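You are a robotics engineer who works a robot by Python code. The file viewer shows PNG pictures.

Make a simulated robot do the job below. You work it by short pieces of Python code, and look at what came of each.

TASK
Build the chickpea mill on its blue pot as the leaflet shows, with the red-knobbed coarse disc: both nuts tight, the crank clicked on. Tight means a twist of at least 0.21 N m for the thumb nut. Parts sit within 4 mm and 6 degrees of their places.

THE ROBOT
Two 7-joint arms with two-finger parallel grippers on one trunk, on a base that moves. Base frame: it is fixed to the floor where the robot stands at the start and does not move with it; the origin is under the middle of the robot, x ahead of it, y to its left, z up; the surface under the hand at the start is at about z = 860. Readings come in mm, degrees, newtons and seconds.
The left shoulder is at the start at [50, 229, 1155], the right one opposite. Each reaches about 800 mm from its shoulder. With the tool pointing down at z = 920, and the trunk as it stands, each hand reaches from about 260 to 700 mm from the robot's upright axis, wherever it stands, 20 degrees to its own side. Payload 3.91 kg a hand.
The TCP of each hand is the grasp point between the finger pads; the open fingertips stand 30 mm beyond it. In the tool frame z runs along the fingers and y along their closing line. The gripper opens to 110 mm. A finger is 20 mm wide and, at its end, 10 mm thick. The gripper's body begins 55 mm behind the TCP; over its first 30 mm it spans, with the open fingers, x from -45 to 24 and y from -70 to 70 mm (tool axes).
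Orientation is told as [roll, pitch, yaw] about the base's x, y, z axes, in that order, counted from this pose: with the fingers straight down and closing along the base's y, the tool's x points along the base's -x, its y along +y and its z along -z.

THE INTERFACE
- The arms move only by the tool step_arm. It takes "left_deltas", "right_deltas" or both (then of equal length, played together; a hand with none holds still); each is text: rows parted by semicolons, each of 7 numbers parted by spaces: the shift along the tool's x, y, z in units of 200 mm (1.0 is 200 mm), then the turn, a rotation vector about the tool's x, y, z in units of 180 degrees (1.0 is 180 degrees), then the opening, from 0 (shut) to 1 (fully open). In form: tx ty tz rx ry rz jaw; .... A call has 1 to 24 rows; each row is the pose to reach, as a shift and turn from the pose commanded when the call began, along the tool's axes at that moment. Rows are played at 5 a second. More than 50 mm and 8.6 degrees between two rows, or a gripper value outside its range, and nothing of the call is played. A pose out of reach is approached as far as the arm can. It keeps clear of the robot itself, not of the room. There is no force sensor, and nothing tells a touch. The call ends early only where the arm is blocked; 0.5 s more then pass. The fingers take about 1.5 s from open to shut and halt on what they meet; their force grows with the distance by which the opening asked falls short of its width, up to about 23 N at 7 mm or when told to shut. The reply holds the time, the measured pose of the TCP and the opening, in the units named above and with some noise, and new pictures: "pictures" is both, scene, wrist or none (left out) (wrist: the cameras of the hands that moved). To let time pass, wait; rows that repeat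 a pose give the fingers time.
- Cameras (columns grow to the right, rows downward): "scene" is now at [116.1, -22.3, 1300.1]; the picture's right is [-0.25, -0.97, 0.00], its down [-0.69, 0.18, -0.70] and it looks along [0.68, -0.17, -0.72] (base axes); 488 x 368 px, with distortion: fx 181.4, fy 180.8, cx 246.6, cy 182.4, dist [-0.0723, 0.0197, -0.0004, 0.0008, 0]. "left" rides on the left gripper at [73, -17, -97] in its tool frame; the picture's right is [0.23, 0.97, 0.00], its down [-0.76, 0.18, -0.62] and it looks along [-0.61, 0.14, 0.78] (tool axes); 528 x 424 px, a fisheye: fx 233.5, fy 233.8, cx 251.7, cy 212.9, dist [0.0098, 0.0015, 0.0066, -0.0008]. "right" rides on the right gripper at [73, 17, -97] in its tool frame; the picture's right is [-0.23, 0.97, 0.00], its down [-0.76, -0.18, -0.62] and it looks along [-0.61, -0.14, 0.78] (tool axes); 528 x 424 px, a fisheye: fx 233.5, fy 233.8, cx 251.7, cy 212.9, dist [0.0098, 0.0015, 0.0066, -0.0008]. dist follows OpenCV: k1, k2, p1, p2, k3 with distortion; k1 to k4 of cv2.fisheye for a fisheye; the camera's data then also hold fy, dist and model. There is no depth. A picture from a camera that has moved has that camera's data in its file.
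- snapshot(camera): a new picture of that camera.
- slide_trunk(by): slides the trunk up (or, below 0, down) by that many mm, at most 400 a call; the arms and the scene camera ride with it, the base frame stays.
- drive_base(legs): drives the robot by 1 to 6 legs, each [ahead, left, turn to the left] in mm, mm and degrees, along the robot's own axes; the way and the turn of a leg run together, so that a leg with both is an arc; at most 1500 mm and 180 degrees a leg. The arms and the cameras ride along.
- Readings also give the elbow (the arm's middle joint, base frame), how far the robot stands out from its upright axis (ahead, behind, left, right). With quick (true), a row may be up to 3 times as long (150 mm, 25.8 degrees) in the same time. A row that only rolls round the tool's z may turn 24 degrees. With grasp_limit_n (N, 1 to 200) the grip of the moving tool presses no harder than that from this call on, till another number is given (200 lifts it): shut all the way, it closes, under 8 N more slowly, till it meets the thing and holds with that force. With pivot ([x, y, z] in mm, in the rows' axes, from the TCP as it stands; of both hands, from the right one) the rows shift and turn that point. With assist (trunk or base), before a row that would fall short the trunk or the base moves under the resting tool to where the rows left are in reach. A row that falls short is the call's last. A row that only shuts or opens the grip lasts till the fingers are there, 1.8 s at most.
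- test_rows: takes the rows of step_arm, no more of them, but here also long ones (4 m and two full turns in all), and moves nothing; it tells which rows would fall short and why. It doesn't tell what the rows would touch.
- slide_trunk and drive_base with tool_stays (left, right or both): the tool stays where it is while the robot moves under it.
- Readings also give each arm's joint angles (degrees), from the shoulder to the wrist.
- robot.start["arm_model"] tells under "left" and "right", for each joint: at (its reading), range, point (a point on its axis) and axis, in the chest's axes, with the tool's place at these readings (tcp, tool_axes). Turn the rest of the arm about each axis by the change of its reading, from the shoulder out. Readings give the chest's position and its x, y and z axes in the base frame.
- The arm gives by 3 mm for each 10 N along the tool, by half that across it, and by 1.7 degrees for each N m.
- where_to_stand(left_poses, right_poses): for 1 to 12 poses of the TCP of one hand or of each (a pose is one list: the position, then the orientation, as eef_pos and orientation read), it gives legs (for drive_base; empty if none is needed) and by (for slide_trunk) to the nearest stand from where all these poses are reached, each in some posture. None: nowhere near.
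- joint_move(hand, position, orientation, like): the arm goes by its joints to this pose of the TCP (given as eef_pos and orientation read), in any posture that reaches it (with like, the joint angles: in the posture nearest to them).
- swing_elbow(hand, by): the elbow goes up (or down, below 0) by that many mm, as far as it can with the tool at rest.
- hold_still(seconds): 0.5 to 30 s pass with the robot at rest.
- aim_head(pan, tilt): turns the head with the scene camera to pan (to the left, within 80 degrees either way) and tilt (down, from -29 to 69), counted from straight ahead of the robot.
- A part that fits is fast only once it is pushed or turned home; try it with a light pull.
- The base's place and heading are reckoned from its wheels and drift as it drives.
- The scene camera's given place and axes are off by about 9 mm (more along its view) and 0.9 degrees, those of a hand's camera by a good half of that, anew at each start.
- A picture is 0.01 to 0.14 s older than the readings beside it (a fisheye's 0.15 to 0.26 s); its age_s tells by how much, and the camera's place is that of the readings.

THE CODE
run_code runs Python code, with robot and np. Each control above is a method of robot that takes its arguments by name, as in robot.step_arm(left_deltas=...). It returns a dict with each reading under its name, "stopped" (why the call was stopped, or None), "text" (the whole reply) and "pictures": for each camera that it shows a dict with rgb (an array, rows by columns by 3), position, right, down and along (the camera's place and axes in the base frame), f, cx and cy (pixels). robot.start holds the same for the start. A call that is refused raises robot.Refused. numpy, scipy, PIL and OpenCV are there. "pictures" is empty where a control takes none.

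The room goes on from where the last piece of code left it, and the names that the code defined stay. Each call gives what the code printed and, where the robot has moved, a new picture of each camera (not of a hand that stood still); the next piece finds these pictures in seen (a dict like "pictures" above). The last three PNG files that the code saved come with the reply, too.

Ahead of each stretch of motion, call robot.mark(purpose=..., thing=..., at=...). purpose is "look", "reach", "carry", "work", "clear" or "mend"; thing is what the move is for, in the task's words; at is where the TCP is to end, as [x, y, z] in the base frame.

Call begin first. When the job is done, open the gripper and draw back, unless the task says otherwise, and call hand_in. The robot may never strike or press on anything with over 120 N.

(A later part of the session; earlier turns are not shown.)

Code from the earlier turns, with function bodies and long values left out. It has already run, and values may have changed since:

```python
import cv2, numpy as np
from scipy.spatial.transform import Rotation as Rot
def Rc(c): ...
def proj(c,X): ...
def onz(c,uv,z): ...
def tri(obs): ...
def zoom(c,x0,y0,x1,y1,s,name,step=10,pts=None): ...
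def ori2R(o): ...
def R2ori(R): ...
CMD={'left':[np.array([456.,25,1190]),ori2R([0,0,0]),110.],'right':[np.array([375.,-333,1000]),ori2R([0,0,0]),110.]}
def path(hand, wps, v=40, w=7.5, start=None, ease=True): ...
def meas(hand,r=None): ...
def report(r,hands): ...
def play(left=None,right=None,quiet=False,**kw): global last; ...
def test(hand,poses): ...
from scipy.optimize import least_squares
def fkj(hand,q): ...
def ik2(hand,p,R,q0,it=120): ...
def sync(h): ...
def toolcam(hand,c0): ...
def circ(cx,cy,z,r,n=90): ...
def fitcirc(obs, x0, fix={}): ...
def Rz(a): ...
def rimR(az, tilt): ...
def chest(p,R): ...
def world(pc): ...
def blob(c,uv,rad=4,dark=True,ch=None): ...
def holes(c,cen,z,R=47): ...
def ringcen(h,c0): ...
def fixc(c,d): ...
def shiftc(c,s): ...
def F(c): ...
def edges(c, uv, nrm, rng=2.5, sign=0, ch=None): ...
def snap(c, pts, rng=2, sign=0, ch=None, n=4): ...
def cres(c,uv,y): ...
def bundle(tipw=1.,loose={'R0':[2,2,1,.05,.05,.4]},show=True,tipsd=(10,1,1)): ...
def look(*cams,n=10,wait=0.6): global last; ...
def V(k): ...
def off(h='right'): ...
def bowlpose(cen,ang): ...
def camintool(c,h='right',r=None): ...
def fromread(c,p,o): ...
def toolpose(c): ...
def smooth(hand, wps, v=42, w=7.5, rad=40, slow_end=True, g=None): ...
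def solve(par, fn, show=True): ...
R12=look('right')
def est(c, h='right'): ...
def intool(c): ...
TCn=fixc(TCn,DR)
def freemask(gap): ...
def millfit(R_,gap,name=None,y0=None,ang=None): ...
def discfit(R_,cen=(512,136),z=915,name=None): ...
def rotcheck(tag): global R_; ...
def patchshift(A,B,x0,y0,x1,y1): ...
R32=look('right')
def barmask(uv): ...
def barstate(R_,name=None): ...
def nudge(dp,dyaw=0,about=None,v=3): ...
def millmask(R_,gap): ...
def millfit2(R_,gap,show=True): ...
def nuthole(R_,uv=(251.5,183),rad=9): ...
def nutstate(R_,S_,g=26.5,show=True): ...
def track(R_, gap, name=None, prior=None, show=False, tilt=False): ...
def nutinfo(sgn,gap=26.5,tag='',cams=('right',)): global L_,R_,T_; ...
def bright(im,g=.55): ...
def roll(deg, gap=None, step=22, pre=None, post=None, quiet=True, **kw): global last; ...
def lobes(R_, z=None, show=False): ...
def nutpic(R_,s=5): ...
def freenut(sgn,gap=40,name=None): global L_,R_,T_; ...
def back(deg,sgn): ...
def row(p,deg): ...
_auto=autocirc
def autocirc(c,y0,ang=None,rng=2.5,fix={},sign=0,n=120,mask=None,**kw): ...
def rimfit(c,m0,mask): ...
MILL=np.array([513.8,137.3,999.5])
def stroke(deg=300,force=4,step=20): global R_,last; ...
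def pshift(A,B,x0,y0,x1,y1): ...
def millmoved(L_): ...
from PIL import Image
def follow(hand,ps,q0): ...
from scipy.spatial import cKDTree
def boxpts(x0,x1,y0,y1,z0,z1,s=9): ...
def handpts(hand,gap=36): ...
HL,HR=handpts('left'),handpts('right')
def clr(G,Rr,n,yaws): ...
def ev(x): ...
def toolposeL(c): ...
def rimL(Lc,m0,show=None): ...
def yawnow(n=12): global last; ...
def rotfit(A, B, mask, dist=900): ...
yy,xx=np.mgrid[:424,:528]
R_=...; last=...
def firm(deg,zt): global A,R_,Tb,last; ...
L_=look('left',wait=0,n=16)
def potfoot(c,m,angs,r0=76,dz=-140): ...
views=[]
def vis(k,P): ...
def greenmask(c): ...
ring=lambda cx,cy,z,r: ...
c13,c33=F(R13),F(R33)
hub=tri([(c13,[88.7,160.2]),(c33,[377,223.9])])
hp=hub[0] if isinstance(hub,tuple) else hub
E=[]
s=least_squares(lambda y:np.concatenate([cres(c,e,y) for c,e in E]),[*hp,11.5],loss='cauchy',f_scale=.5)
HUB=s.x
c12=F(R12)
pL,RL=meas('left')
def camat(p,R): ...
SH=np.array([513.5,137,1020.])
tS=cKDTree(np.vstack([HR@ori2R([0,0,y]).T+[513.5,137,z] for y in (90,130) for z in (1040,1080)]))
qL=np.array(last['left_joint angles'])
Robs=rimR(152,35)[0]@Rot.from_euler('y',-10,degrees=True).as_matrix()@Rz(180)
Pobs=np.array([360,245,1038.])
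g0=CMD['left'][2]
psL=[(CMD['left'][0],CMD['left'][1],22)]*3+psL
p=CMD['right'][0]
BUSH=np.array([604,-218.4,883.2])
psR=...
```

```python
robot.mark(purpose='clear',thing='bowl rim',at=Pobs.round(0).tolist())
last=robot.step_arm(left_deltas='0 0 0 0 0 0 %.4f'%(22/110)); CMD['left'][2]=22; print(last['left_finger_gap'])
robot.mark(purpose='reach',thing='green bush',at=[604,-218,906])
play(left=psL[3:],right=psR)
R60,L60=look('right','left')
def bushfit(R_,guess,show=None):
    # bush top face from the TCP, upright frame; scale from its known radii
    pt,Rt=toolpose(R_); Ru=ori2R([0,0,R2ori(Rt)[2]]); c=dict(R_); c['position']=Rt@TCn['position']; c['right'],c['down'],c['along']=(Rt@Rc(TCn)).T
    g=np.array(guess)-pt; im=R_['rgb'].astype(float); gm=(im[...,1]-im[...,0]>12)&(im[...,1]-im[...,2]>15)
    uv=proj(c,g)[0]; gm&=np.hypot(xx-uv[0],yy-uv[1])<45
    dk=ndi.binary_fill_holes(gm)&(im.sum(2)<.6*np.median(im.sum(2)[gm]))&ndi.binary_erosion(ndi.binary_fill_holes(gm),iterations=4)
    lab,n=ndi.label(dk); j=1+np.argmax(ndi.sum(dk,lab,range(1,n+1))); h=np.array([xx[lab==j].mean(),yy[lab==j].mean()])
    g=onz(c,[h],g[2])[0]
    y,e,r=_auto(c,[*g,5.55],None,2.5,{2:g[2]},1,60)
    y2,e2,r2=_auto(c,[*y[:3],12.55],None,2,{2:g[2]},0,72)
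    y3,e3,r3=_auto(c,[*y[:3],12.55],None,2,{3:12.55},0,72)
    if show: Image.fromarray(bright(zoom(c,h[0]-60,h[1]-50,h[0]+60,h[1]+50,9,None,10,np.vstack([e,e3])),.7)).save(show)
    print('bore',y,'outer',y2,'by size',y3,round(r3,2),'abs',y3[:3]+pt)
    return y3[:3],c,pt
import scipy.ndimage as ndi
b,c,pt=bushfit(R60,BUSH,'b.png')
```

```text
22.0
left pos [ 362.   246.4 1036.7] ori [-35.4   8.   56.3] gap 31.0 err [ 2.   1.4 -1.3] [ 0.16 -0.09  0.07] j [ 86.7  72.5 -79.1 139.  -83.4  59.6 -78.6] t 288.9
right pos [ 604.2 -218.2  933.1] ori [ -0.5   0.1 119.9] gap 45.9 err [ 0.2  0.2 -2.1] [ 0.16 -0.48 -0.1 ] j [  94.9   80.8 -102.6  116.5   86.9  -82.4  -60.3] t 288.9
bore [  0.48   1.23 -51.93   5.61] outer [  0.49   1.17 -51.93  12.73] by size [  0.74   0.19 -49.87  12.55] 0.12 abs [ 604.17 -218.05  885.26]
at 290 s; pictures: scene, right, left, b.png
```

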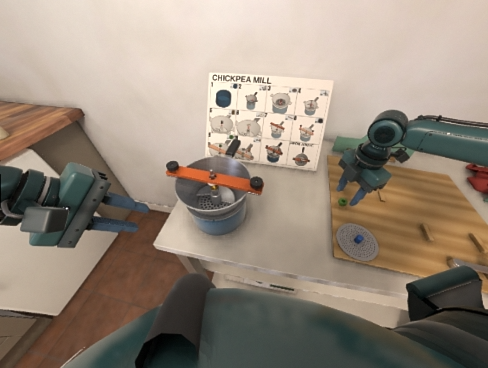

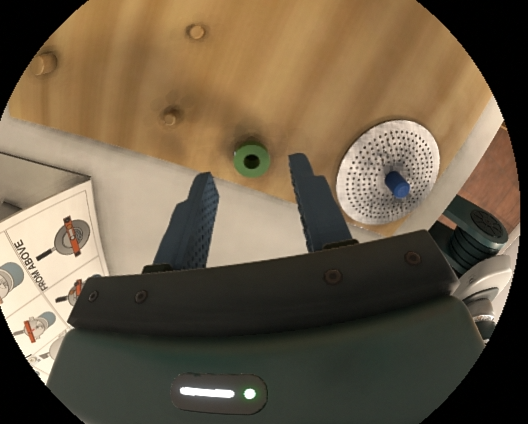

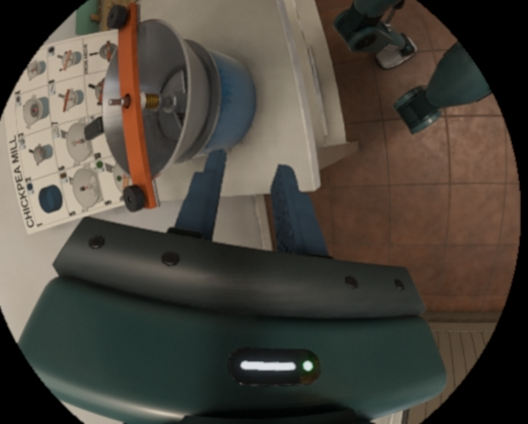

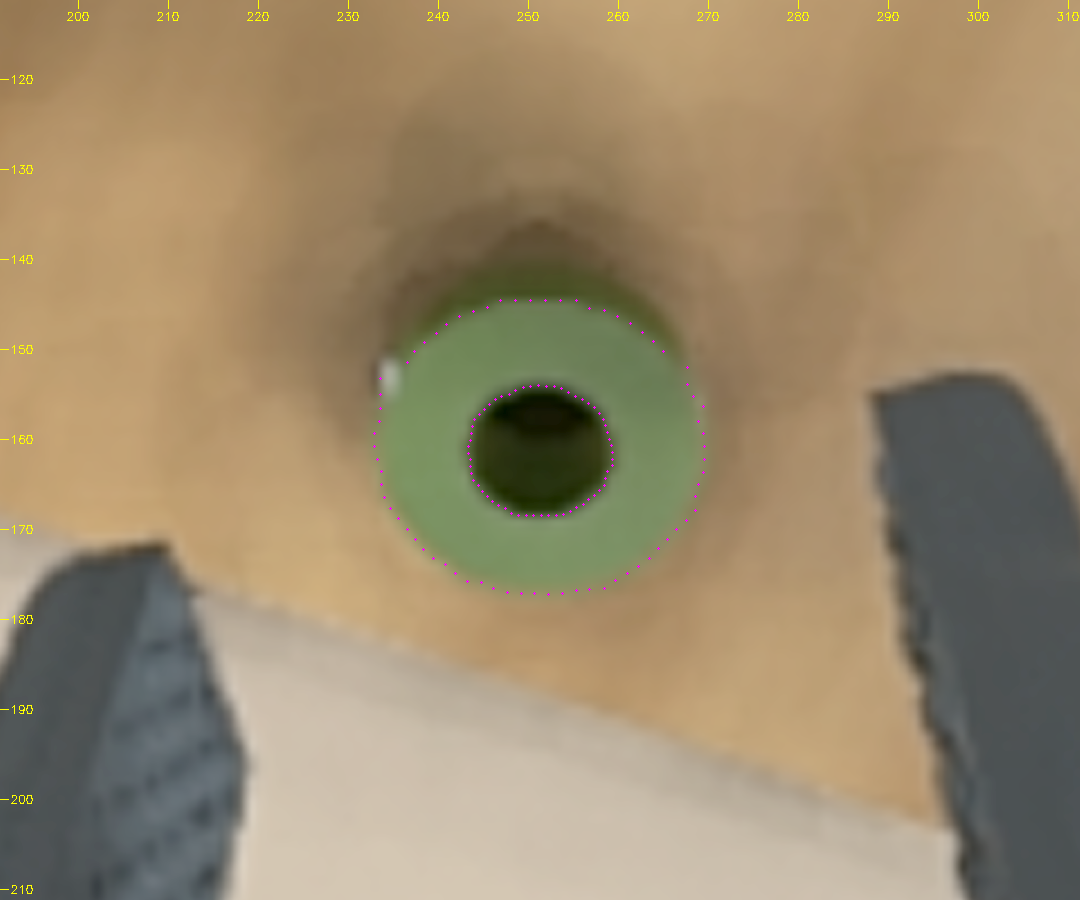

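```python
play(right=path('right',[(CMD['right'][0]+[.6,.5,-27],None,36,14)]))
R61=look('right')
b,c,pt=bushfit(R61,BUSH+[0,0,0],'b.png'); print(toolpose(R61)[1].T@b)
```

```text
right pos [ 604.5 -215.3  908. ] ori [ -0.1   0.  120. ] gap 35.9 err [-0.1  2.6 -0.2] [ 0.05 -0.09  0.  ] j [  94.2   79.3 -107.3  115.2   84.9  -77.7  -59.8] t 290.5
Traceback (most recent call last):
  File "code141", line 3, in <module>
    b,c,pt=bushfit(R61,BUSH+[0,0,0],'b.png'); print(toolpose(R61)[1].T@b)
           ~~~~~~~^^^^^^^^^^^^^^^^^^^^^^^^^^
  File "code140", line 12, in bushfit
    lab,n=ndi.label(dk); j=1+np.argmax(ndi.sum(dk,lab,range(1,n+1))); h=np.array([xx[lab==j].mean(),yy[lab==j].mean()])
                             ~~~~~~~~~^^^^^^^^^^^^^^^^^^^^^^^^^^^^^^
ValueError: attempt to get argmax of an empty sequence
at 291 s; pictures: scene, right
```

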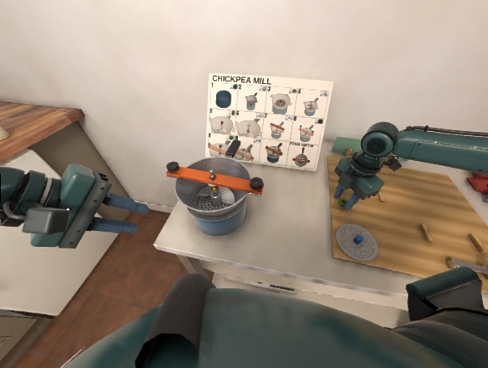

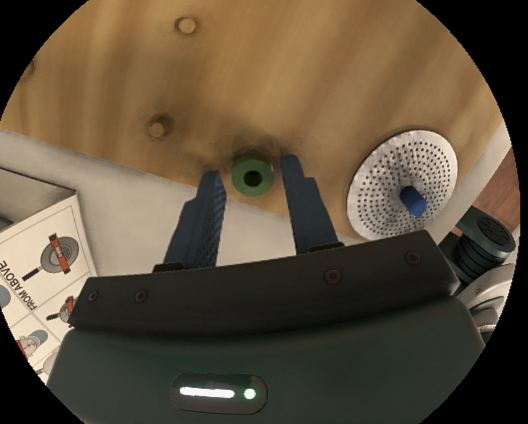

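```python
def bush2(R_,h,z,show=None):
    c=intool(R_); c2=dict(c)
    # upright frame of the tool: flip so that z is up
    Ru=np.diag([-1.,1,-1]); c2['position']=Ru@TCn['position']; c2['right'],c2['down'],c2['along']=(Ru@Rc(TCn)).T
    g=onz(c2,[h],-z)[0]
    y,e,r=_auto(c2,[*g,5.55],None,2.5,{2:g[2]},1,60,minc=3)
    y2,e2,r2=_auto(c2,[*y[:3],12.55],None,2,{2:g[2]},0,72,minc=3)
    y3,e3,r3=_auto(c2,[*y[:3],12.6],None,2,{3:12.6},0,72,minc=3)
    if show: Image.fromarray(bright(zoom(c,h[0]-60,h[1]-50,h[0]+60,h[1]+50,9,None,10,np.vstack([e,e3])),.6)).save(show)
    f=lambda y:np.r_[Ru@y[:3],y[3]]
    print('tool frame: bore',f(y),'outer',f(y2),'by size',f(y3),round(r3,2)); return f(y),f(y3)
bush2(R61,[253.5,179],25,'b.png')
# depth from the two views: a peg and the disc knob as common points
T0_=toolpose(R60)[0]; T1_=toolpose(R61)[0]; print(T0_,T1_,meas('right')[0])
```

```text
tool frame: bore [ 0.86  0.97 25.    5.59] outer [ 0.85  0.98 25.   12.64] by size [ 1.07  1.03 24.63 12.6 ] 0.12
[ 603.43 -218.25  935.13] [ 605.47 -214.86  908.37] [ 604.5 -215.2  908.3]
at 291 s; pictures: b.png
```

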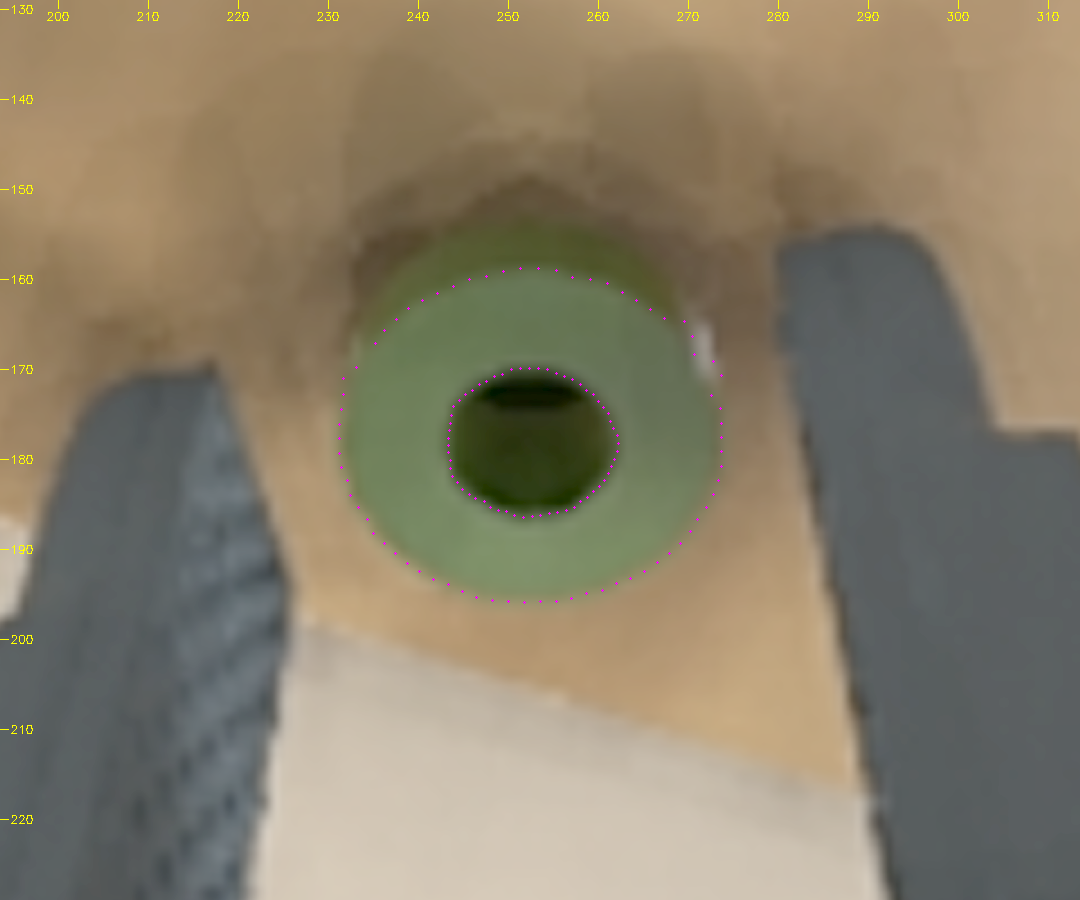

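```python
Rt=CMD['right'][1]
play(right=[(CMD['right'][0]+Rt@[.6,.6,2.0],Rt,32)],quiet=True)
last=robot.step_arm(right_deltas='0 0 0 0 0 0 0',grasp_limit_n=14); CMD['right'][2]=0
R62=look('right'); report(last,['right'])
bush2(R62,[251.5,180],23,'b.png')
```

```text
right pos [ 604.9 -217.1  905.1] ori [ -0.1   0.  120. ] gap 23.7 err [ 0.52  1.62 -1.1 ] [ 0.05 -0.09  0.  ] j [  93.9   79.5 -107.4  115.2   84.7  -77.4  -60. ] t 293.3
tool frame: bore [-0.26  0.04 23.    5.59] outer [-0.24 -0.01 23.   12.63] by size [-0.06  0.03 22.7  12.6 ] 0.17
at 293 s; pictures: scene, right, b.png
```

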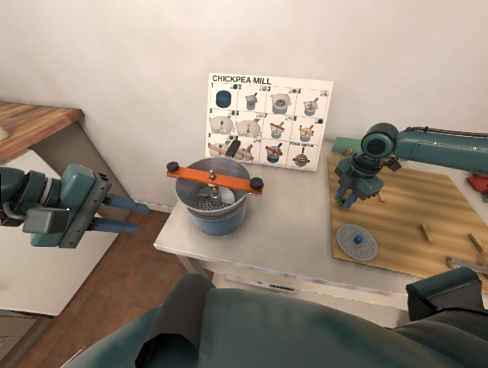

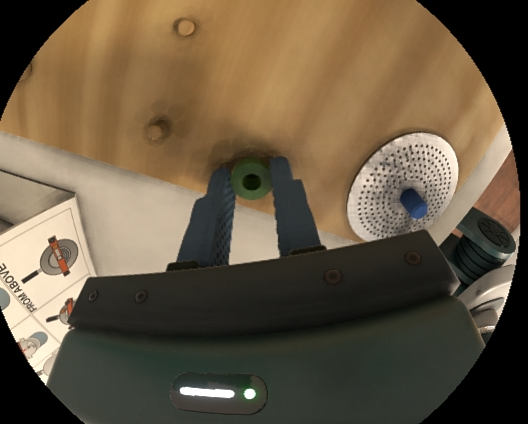

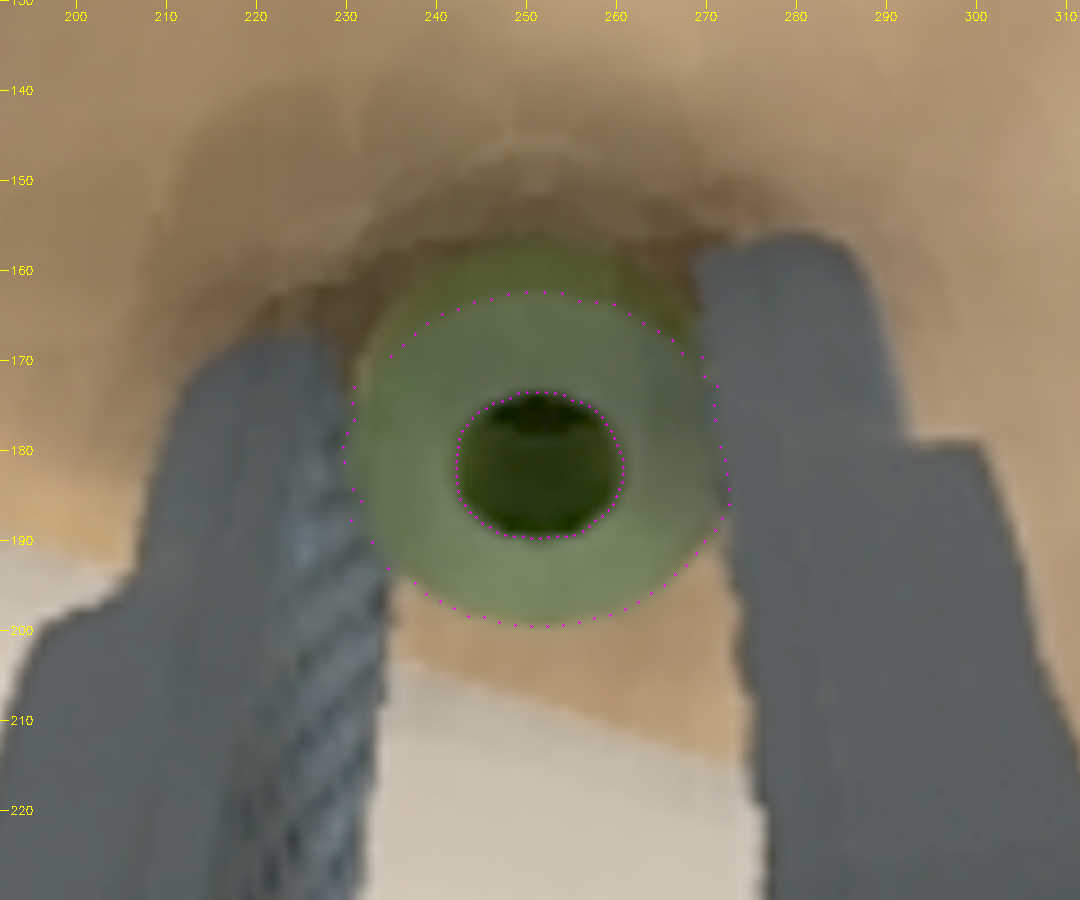

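```python
ims=[]
for nm,c,m in views:
    if nm=='A127': continue
    P=np.vstack([ring(m[0],m[1],m[2]+7,8.5)[::2],ring(m[0],m[1],m[2]+14.5,5)[::3],ring(m[0],m[1],m[2]+27.5,3.5)[::4]]); uv=proj(c,P); cx,cy=proj(c,m+[0,0,15])[0].round().astype(int)
    ims.append(bright(zoom(c,cx-28,cy-28,cx+28,cy+28,9,None,5,uv),.8))
Image.fromarray(np.hstack(ims)).save('r.png')
```

```text
at 293 s; pictures: r.png
```

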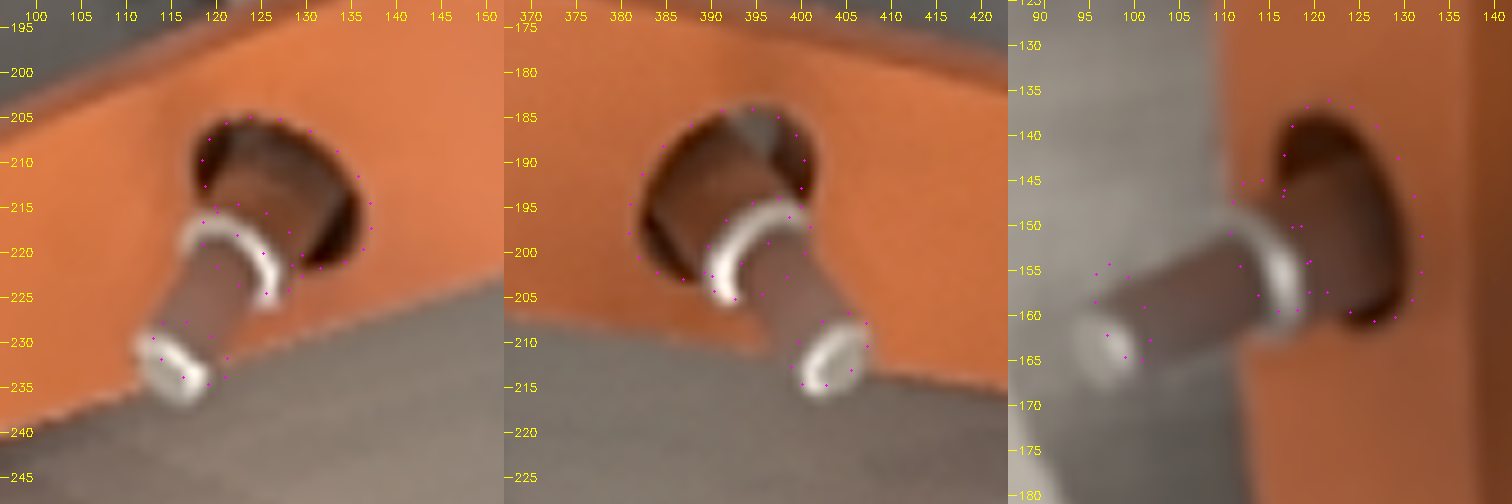

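```python
VV=[dict(c,position=c['position']-m) for nm,c,m in views if nm!='A127']
for nm,px in (('tip',[(115.1,233),(403.7,212),(96.8,163.8)]),('shoulder',[(121.4,221.1),(395.1,200),(113.8,155.8)]),('hole',[(126.8,213.5),(391.8,193.4),(122.9,149.7)])):
    print(nm,tri(list(zip(VV,px))),tri(list(zip(VV[:2],px[:2]))))
MILL=np.array([513.0,136.6,999.8])
p=CMD['right'][0]; HOV=np.array([513.0,138.0,1080.])
ps=smooth('right',[(p+[0,0,50],None,None),([570,-90,1070],None,None),(HOV+[4,-30,6],None,None),(HOV,None,None)],v=38,rad=30)
print([q.round(0).tolist() for q,R,g in ps]); r=test('right',ps)
```

```text
tip (array([ 0.25,  1.42, 29.28]), [0.2, 0.5, 0.6]) (array([ 0.4 ,  0.93, 29.36]), [0.1, 0.1])
shoulder (array([ 0.53,  1.66, 15.92]), [0.1, 0.5, 0.5]) (array([ 0.78,  1.39, 16.24]), [0.1, 0.1])
hole (array([0.7 , 0.22, 7.73]), [0.1, 0.4, 0.5]) (array([ 0.86, -0.16,  7.86]), [0.1, 0.1])
[[604.0, -219.0, 927.0], [601.0, -208.0, 963.0], [594.0, -182.0, 989.0], [587.0, -154.0, 1014.0], [580.0, -126.0, 1038.0], [572.0, -97.0, 1061.0], [562.0, -62.0, 1072.0], [553.0, -25.0, 1075.0], [543.0, 11.0, 1078.0], [533.0, 48.0, 1081.0], [523.0, 84.0, 1084.0], [515.0, 121.0, 1083.0], [513.0, 138.0, 1080.0]]
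every row is in reach
at 293 s; pictures: scene
```

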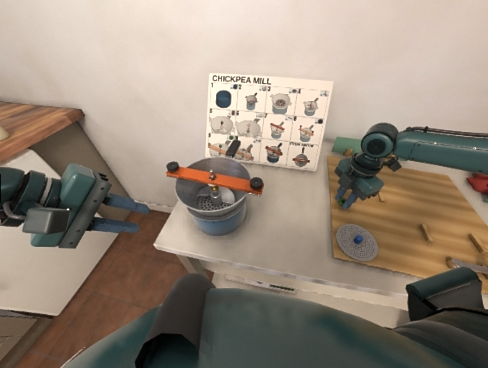

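```python
robot.mark(purpose='carry',thing='green bush',at=[513,137,1038])
play(right=ps)
R63,L63=look('right','left')
T_=track(R63,23.7,'r.png',show=True); print('shaft from TCP',T_['m']+[.5,1.4,29.3]); bush2(R63,[251.5,181],23)
Image.fromarray(bright(zoom(L63,70,60,170,140,12,None,5),.6)).save('l.png')
```

```text
right pos [ 513.3  139.1 1076.7] ori [ -0.1   0.  120. ] gap 23.7 err [ 0.3  1.1 -3.3] [ 0.05 -0.09  0.  ] j [108.3  16.1 -93.9  91.9 107.5 -90.7 -20.8] t 296.4
rim rel [-0.93, -2.33, -75.81] 165 0.09 bar off 0.71 yaw -4.89 dw -0.13 [21, 25] res 0.09 abs [512.0, 135.4, 1000.7]
shaft from TCP [ -0.43  -0.93 -46.51]
tool frame: bore [-0.53 -0.07 23.    5.41] outer [-0.31 -0.   23.   12.59] by size [-0.35 -0.01 23.07 12.6 ] 0.18
at 297 s; pictures: scene, right, r.png, l.png
```

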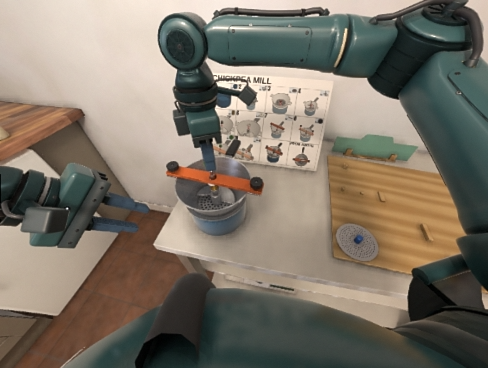

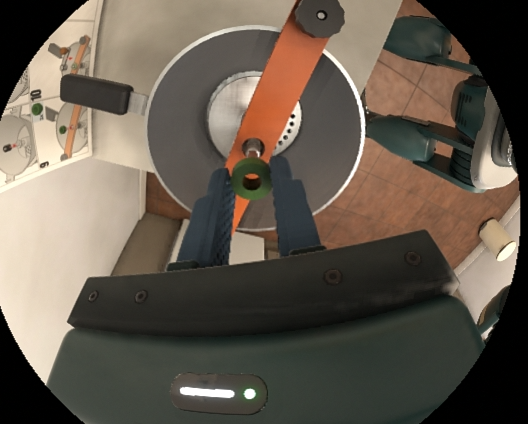

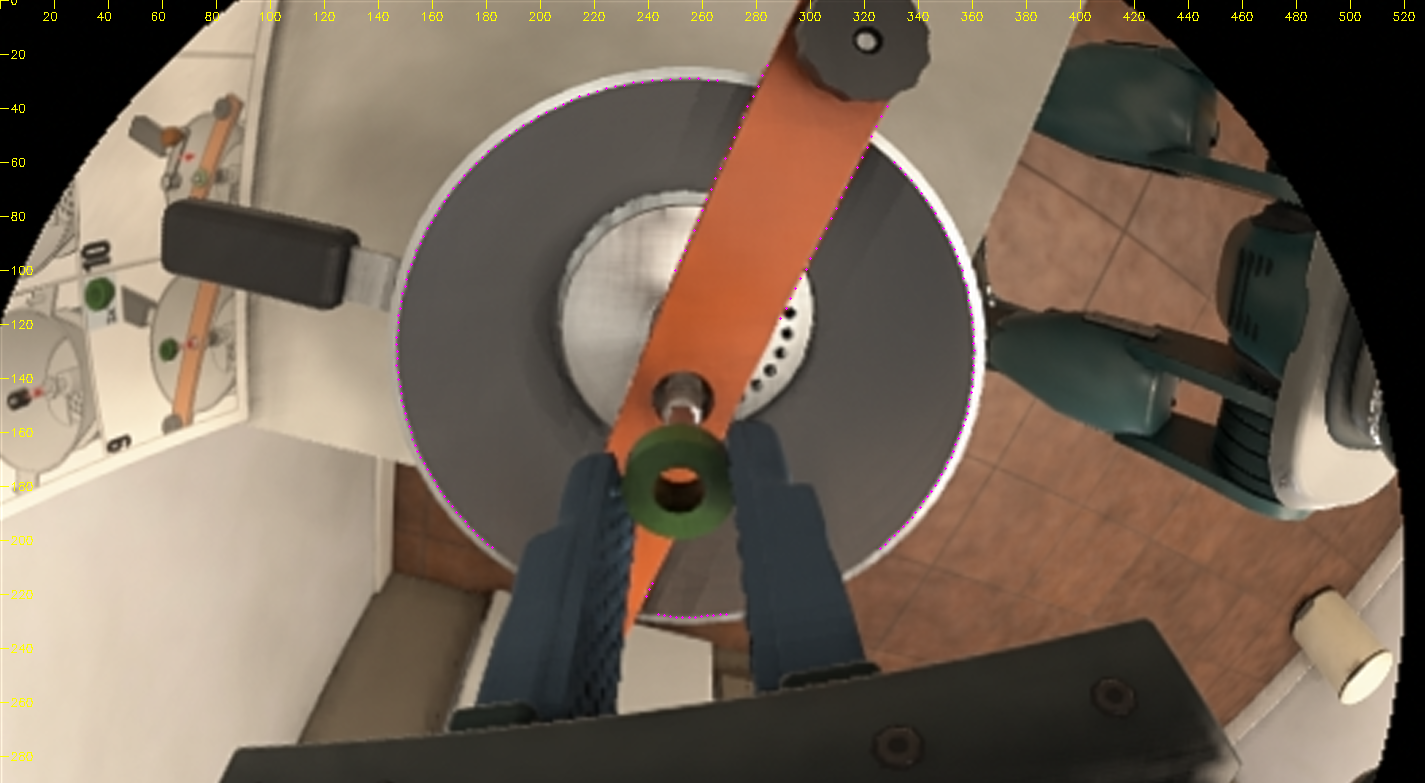

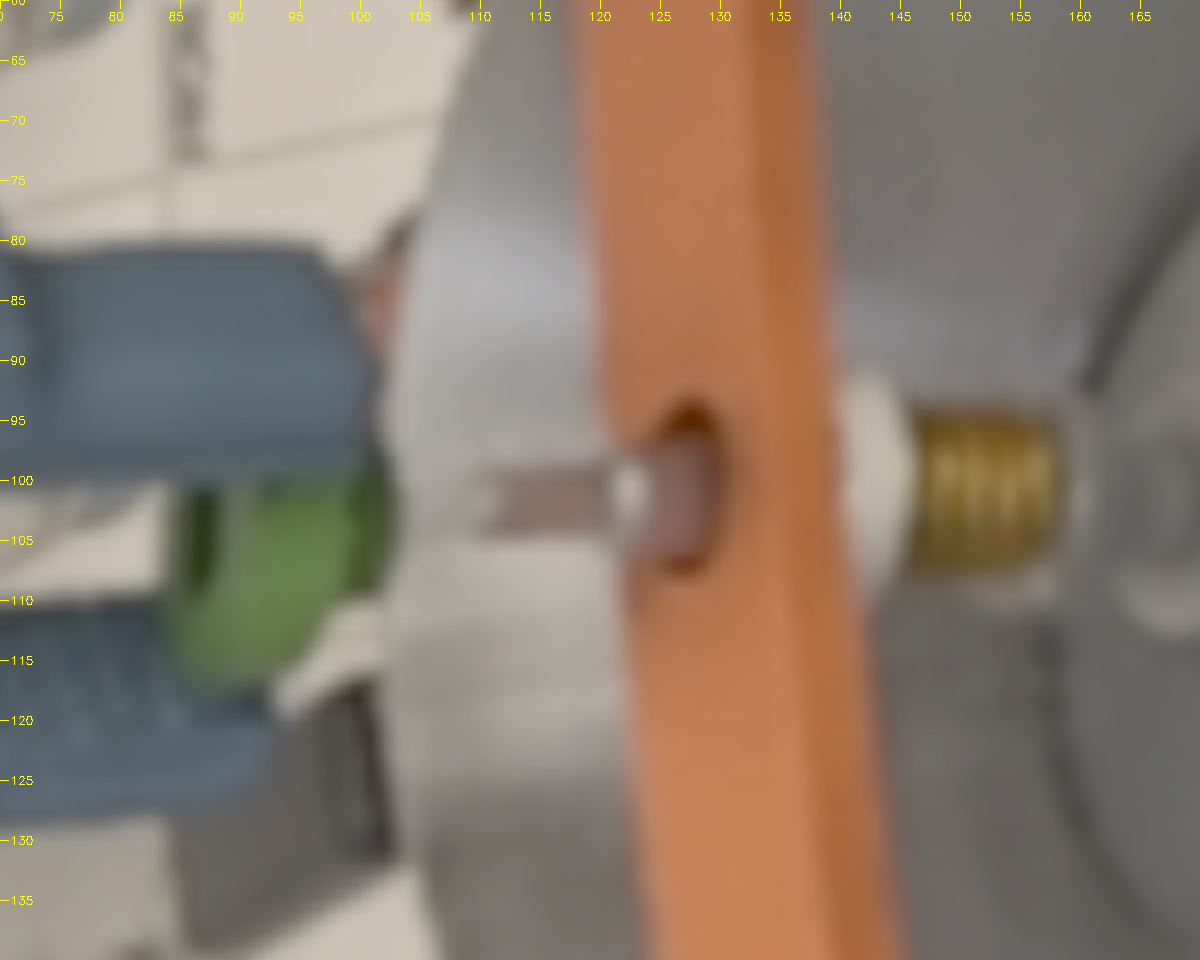

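```python
def shaftinfo(tag=''):
    global R_,L_,T_
    R_,L_=look('right','left',wait=.5); T_=track(R_,last['right_finger_gap']); m=T_['m']
    b=bush2(R_,[251.5,181],23)[0]; bb=T_['Ru']@np.r_[b[:2],0]
    print(tag,'shoulder-bush',(m+[.6,1.5,0]-bb)[:2],'hole-bush',(m+[.75,0,0]-bb)[:2],'TCP over rim %.2f'%-m[2],'bar off %.2f'%T_['o'],'err',meas('right')[0]-CMD['right'][0],'gap',last['right_finger_gap'])
    Image.fromarray(np.hstack([bright(zoom(R_,206,136,296,216,8,None,10),.6),bright(zoom(L_,85,70,165,134,10,None,5),.6)])).save('b.png')
play(right=nudge([-.2,-1.0,-18],v=7),quiet=True); shaftinfo()
```

```text
tool frame: bore [-0.59 -0.05 23.    5.36] outer [-0.23  0.   23.   12.62] by size [-0.14  0.02 22.85 12.6 ] 0.24
 shoulder-bush [-1.18  3.69] hole-bush [-1.03  2.19] TCP over rim 65.72 bar off 0.89 err [-0.7 -0.9 -2.4] gap 23.7
at 298 s; pictures: scene, right, b.png
```

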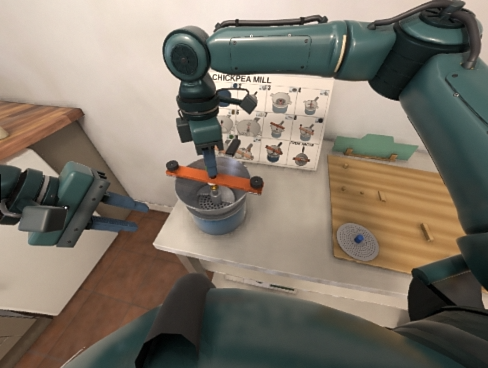

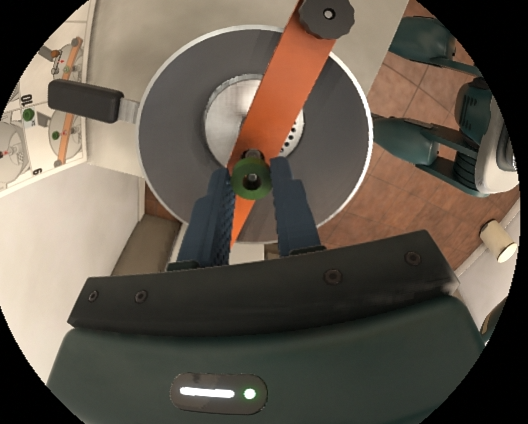

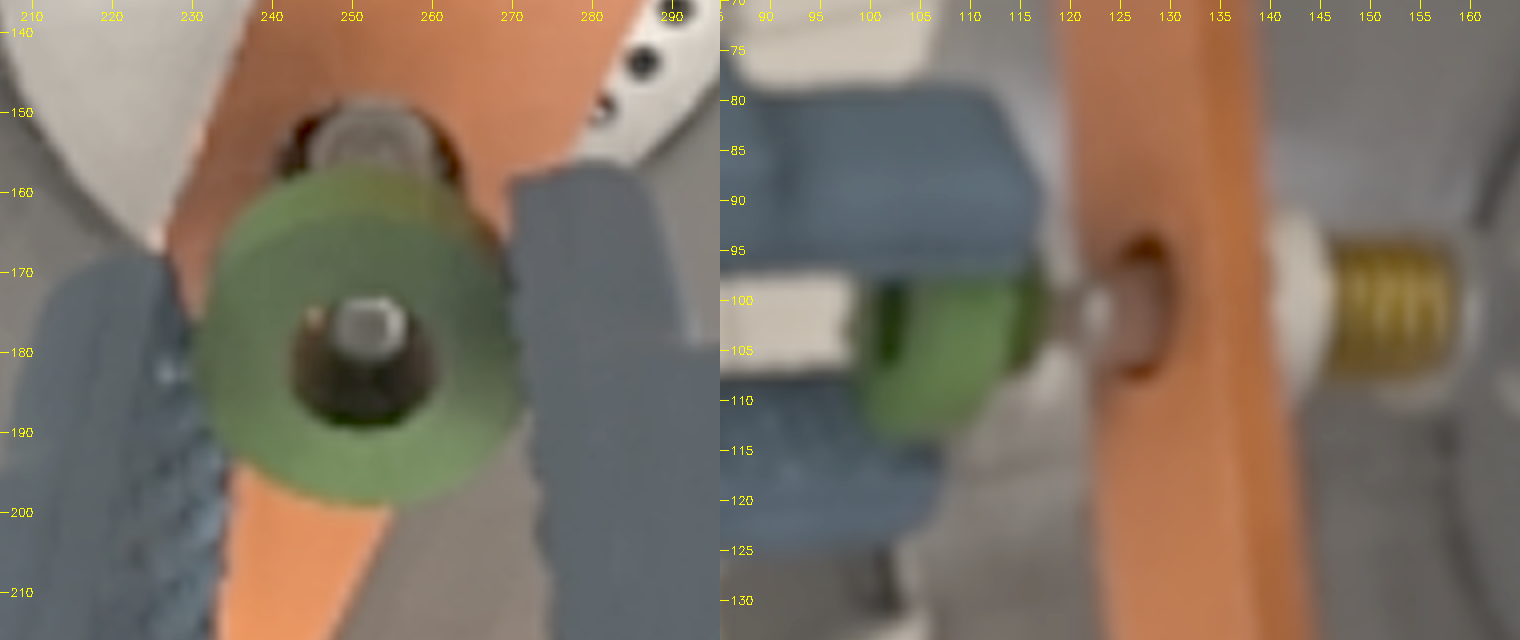

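```python
print(toolpose(R_)[0],meas('right')[0])
for dz in (0,-3,3):
    T_=track(R_,23.7,'r.png' if dz==0 else None,prior=MILL+[0,0,dz],show=True)
```

```text
[ 514.31  136.9  1060.35] [ 512.1  136.1 1059.6]
rim rel [-2.03, 2.73, -65.72] 51 0.07 bar off 0.89 yaw -4.83 dw 0.55 [22, 30] res 0.12 abs [512.3, 139.6, 994.6]
rim rel [-2.01, 2.72, -65.72] 47 0.08 bar off 0.88 yaw -4.83 dw 0.55 [22, 30] res 0.11 abs [512.3, 139.6, 994.6]
rim rel [-1.01, -0.55, -59.06] 163 0.09 bar off 0.74 yaw -4.83 dw -0.12 [21, 30] res 0.13 abs [513.3, 136.3, 1001.3]
at 298 s; pictures: r.png
```

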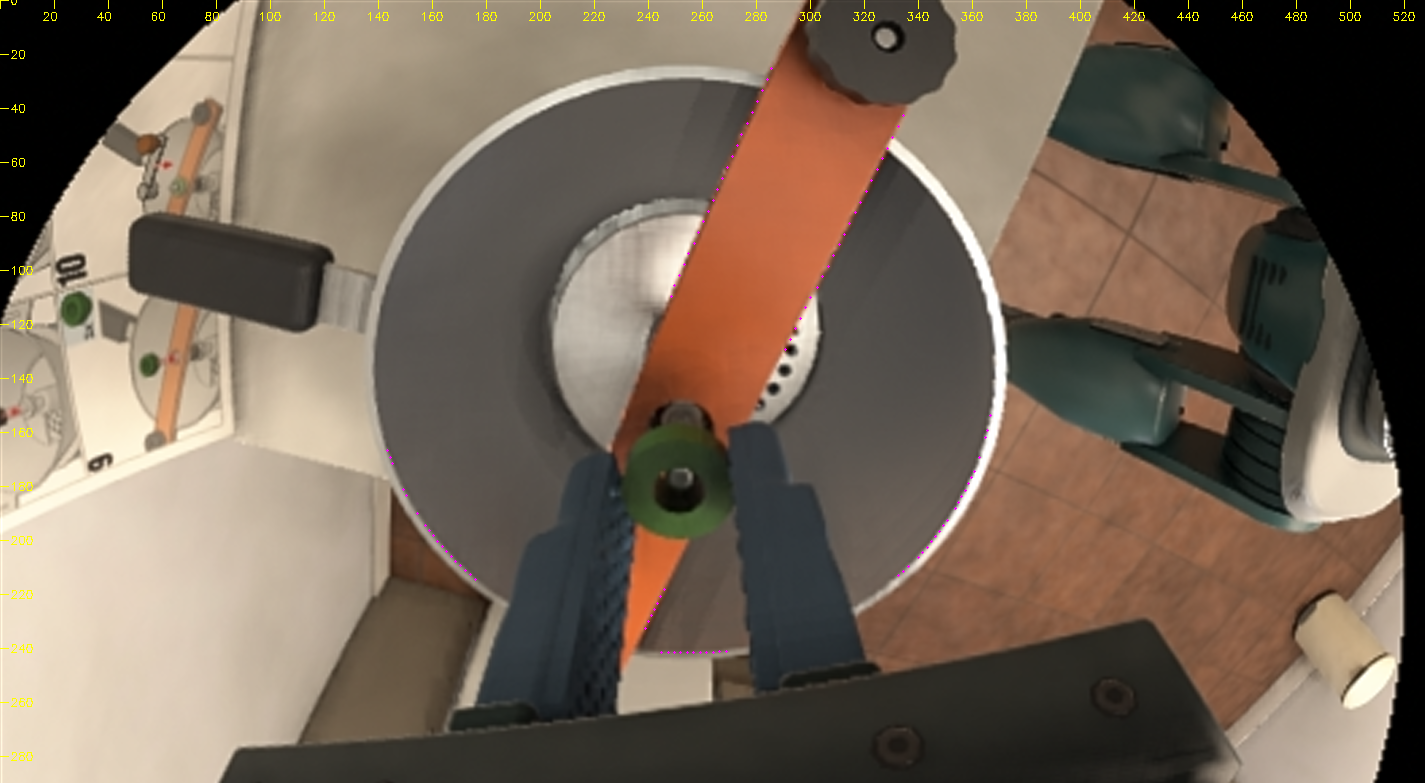

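```python
_track=track
def trackb(R_,gap):
    out=[]
    for d in ([0,0,0],[0,0,3],[0,0,-3],[0,-2.5,2],[2.5,0,1],[-2.5,0,1]):
        try: T=_track(R_,gap,prior=MILL+d)
        except Exception as e: continue
        out.append(T)
        if T['n']>150: break
    return max(out,key=lambda T:T['n'])
def shaftinfo(tag=''):
    global R_,L_,T_
    R_,L_=look('right','left',wait=.5); T_=trackb(R_,last['right_finger_gap']); m=T_['m']
    b=bush2(R_,[251.5,181],23)[1]; bb=T_['Ru']@np.r_[b[:2],0]
    print(tag,'n',T_['n'],'shoulder-bush',(m+[.6,1.5,0]-bb)[:2],'hole-bush',(m+[.75,0,0]-bb)[:2],'TCP over rim %.2f'%-m[2],'bar off %.2f'%T_['o'],'err',meas('right')[0]-CMD['right'][0],'gap',last['right_finger_gap'])
    Image.fromarray(np.hstack([bright(zoom(R_,206,136,296,216,8,None,10),.6),bright(zoom(L_,85,70,165,134,10,None,5),.6)])).save('b.png')
print(onz(T_['c'],[[252.2,177]],T_['m'][2]+29.3))
play(right=nudge([-.1,.3,-9.5],v=4),quiet=True); shaftinfo()
```

```text
[[ -0.78   0.55 -29.76]]
tool frame: bore [-0.33  0.06 23.    5.61] outer [-0.18  0.06 23.   12.65] by size [ 0.09  0.14 22.54 12.6 ] 0.17
 n 152 shoulder-bush [-0.42  0.23] hole-bush [-0.27 -1.27] TCP over rim 49.63 bar off 0.67 err [-0.7  0.9 -3.5] gap 23.7
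at 300 s; pictures: scene, right, b.png
```

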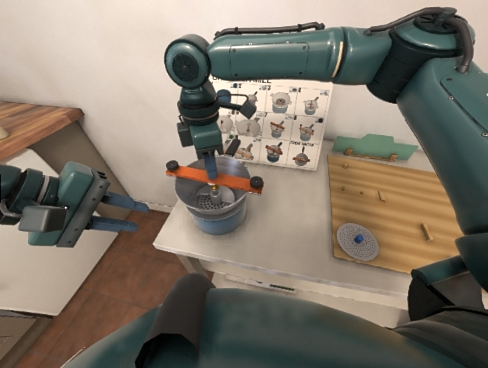

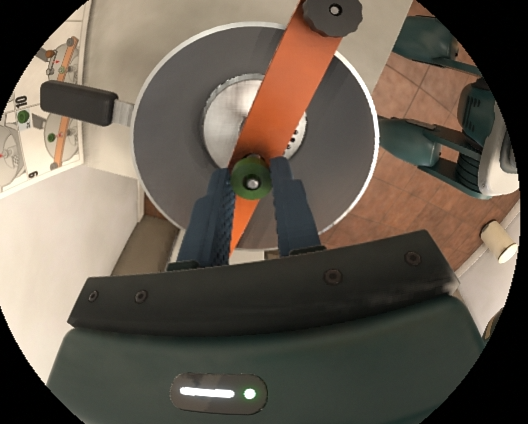

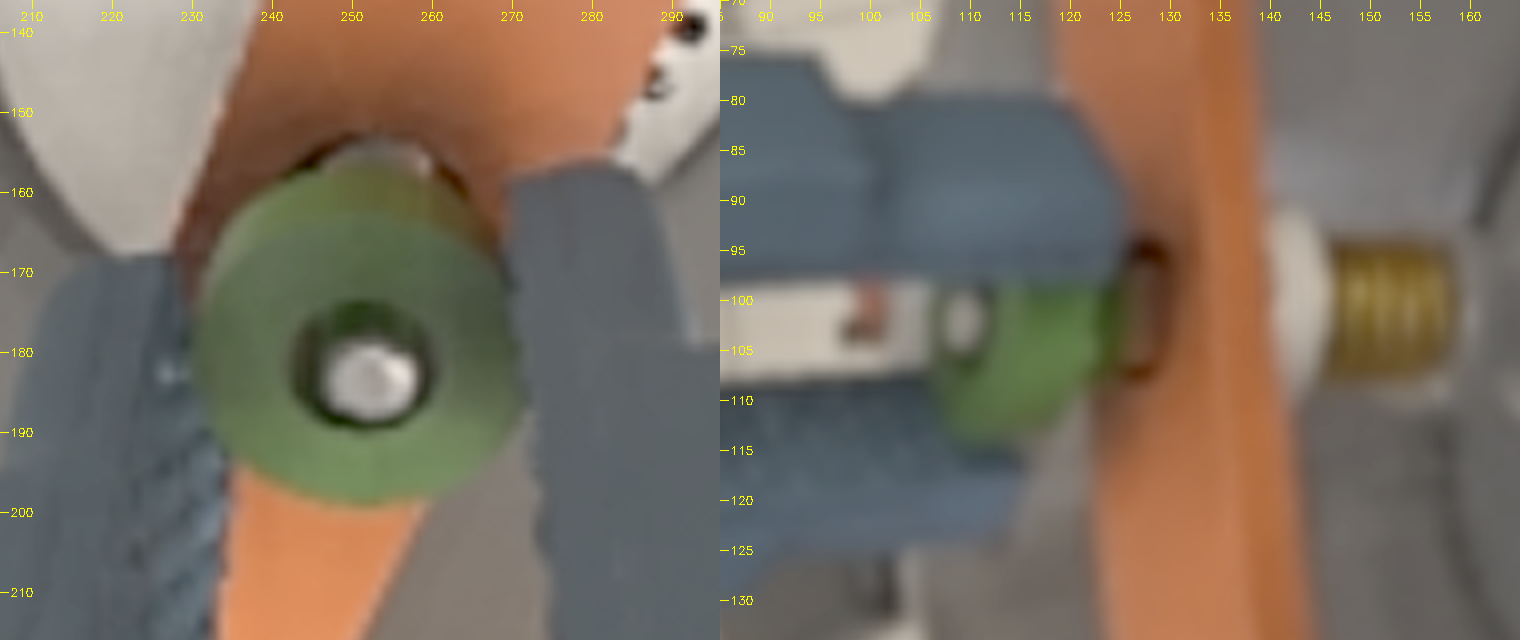

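```python
p,Rt,g=CMD['right']
ps=path('right',[(p+[-.3,-1.3,-1.5],None,None,3),(p+[-.3,-1.3,-11],None,None,3.3)])
play(right=ps,quiet=True); shaftinfo()
```

```text
tool frame: bore [-0.35  0.22 23.    5.91] outer [-0.21  0.05 23.   12.66] by size [ 0.15  0.12 22.37 12.6 ] 0.18
 n 150 shoulder-bush [-0.38  0.5 ] hole-bush [-0.23 -1.  ] TCP over rim 38.65 bar off 0.67 err [-0.8  1.7 -3.2] gap 23.7
at 302 s; pictures: scene, right, b.png
```

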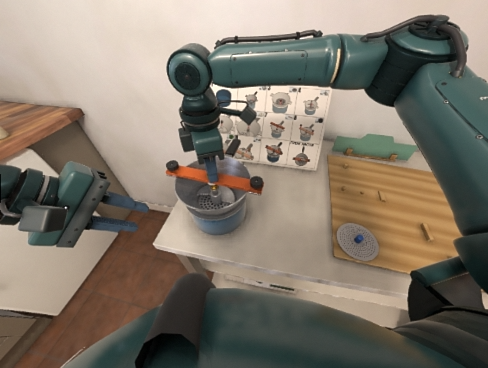

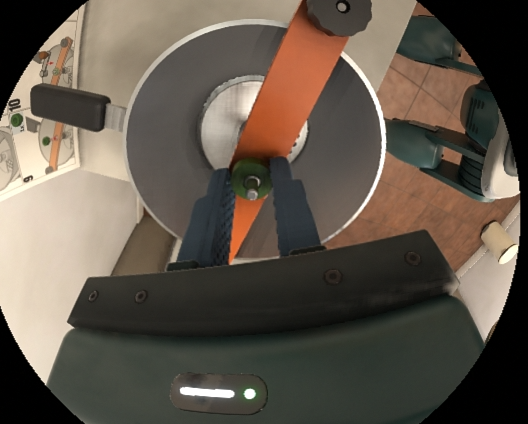

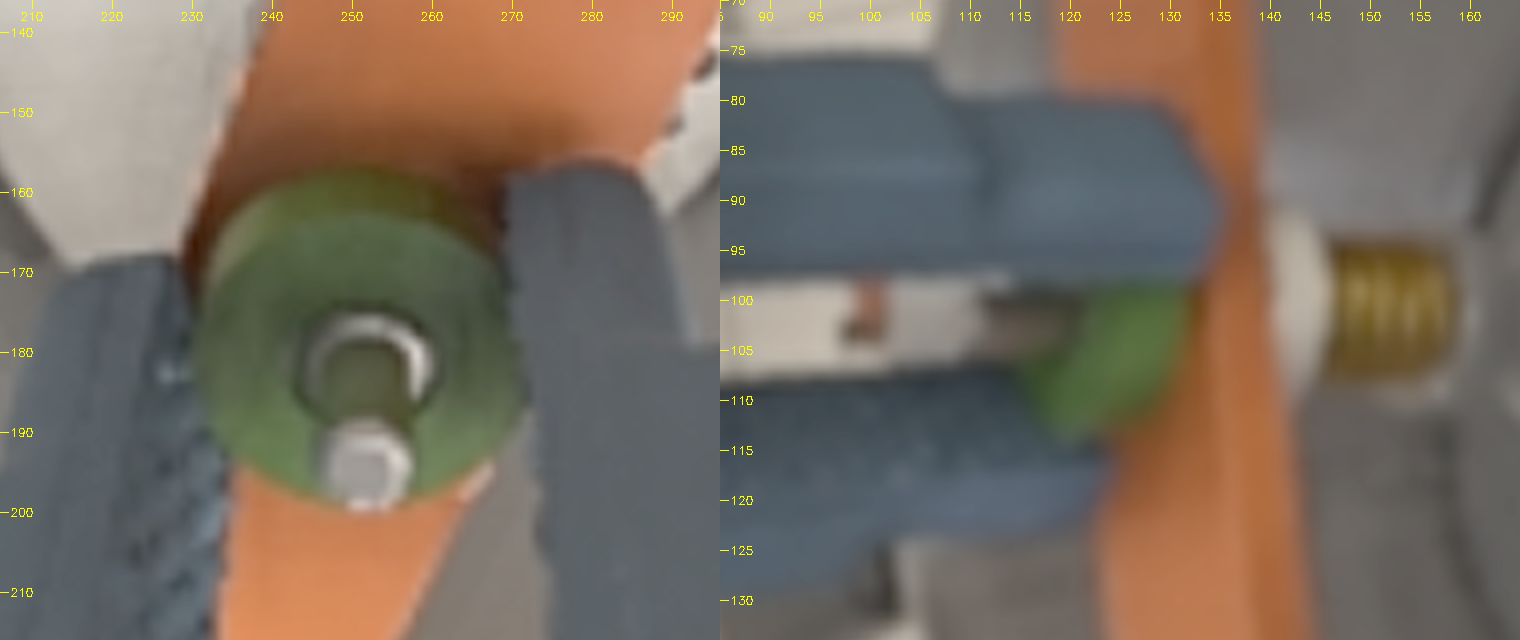

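```python
robot.mark(purpose='work',thing='green bush (press home)',at=(CMD['right'][0]+[0,0,-2]).round(0).tolist())
play(right=nudge([0,0,-2.2],v=3),quiet=True); shaftinfo()
```

```text
tool frame: bore [-0.05  0.21 23.    5.7 ] outer [-0.17  0.03 23.   12.62] by size [-0.12  0.06 22.92 12.6 ] 0.2
 n 150 shoulder-bush [-0.29  0.3 ] hole-bush [-0.14 -1.2 ] TCP over rim 37.67 bar off 0.71 err [ 0.6  1.3 -1.4] gap 23.7
at 303 s; pictures: scene, b.png
```

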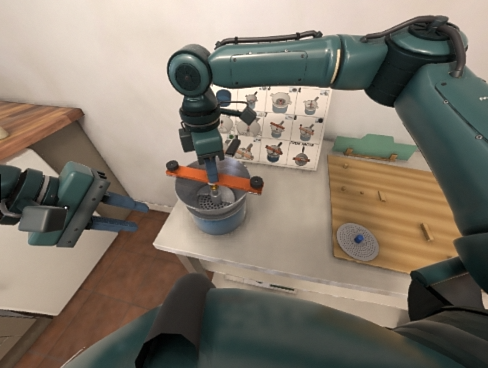

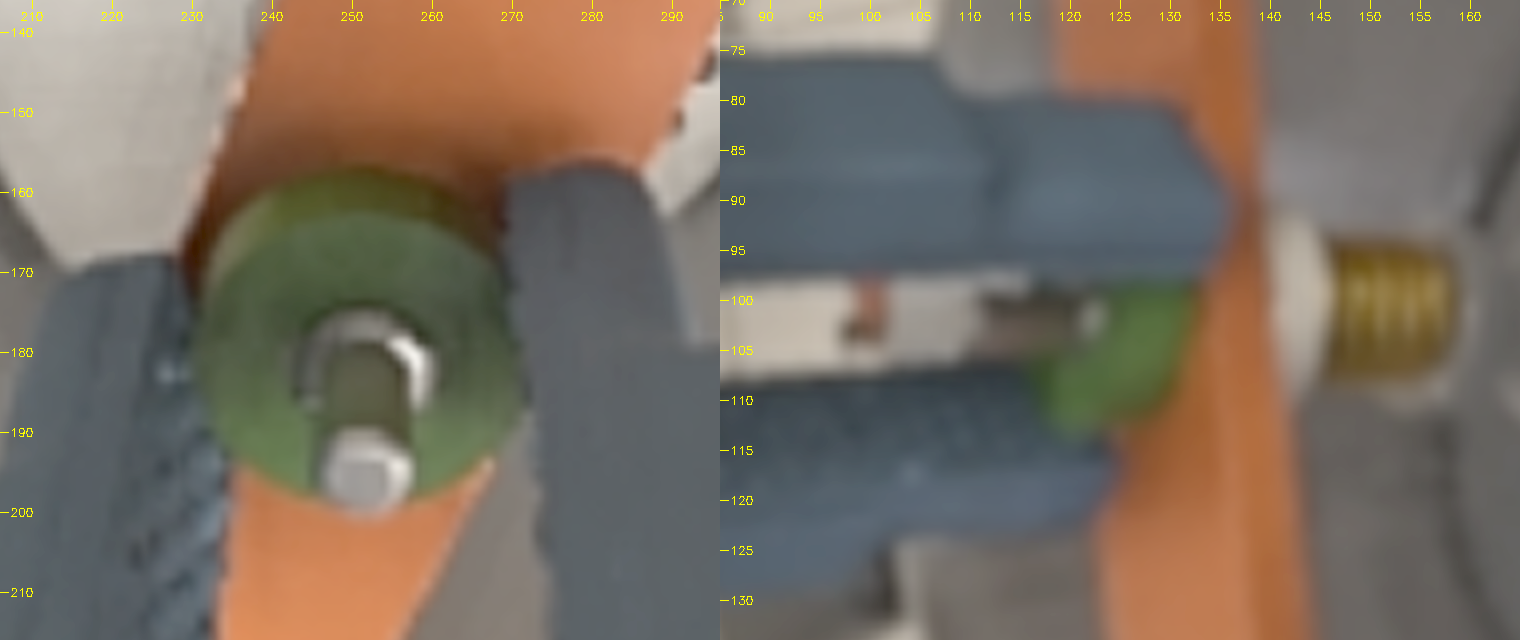

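```python
robot.mark(purpose='clear',thing='green bush',at=(CMD['right'][0]+[0,0,40]).round(0).tolist())
last=robot.step_arm(right_deltas='0 0 0 0 0 0 %.4f'%(40/110),grasp_limit_n=200); CMD['right'][2]=40
R64,L64=look('right','left',wait=.5); T64=trackb(R64,40); print(T64['m'],T64['n'],T64['th'])
Image.fromarray(np.hstack([bright(zoom(R64,216,146,286,216,11,None,5),.6),bright(zoom(L64,90,70,160,140,11,None,5),.6)])).save('b.png')
p=CMD['right'][0]; HB=np.array([457.5,-457,887.3]); YC=85.4
psC=smooth('right',[(p+[0,0,48],[0,0,118],42),([520,-60,1075],[0,0,105],44),([480,-380,990],[0,0,88],46),(HB+[0,0,85],[0,0,YC],46),(HB+[0,0,52],[0,0,YC],46)],v=42,rad=24)
print([q.round(0).tolist() for q,R,g in psC]); r=test('right',psC+[(HB+[0,0,14],ori2R([0,0,YC]),30)])
o=follow('right',psC,last['right_joint angles']); print(o[-1][0],min(a[2] for a in o))
```

```text
[ -0.99  -1.11 -37.66] 138 -4.796981950625705
[[512.0, 136.0, 1061.0], [513.0, 112.0, 1086.0], [515.0, 73.0, 1083.0], [516.0, 33.0, 1081.0], [518.0, -7.0, 1078.0], [519.0, -46.0, 1076.0], [517.0, -85.0, 1068.0], [512.0, -123.0, 1058.0], [507.0, -162.0, 1048.0], [503.0, -200.0, 1038.0], [498.0, -238.0, 1028.0], [493.0, -276.0, 1018.0], [488.0, -314.0, 1007.0], [483.0, -352.0, 997.0], [477.0, -390.0, 988.0], [466.0, -428.0, 979.0], [458.0, -457.0, 957.0], [458.0, -457.0, 939.0]]
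every row is in reach
[ 62.62 133.19 -86.84 124.4   96.19 -65.56 -71.16] 5.766122570933021
at 304 s; pictures: scene, right, b.png
```

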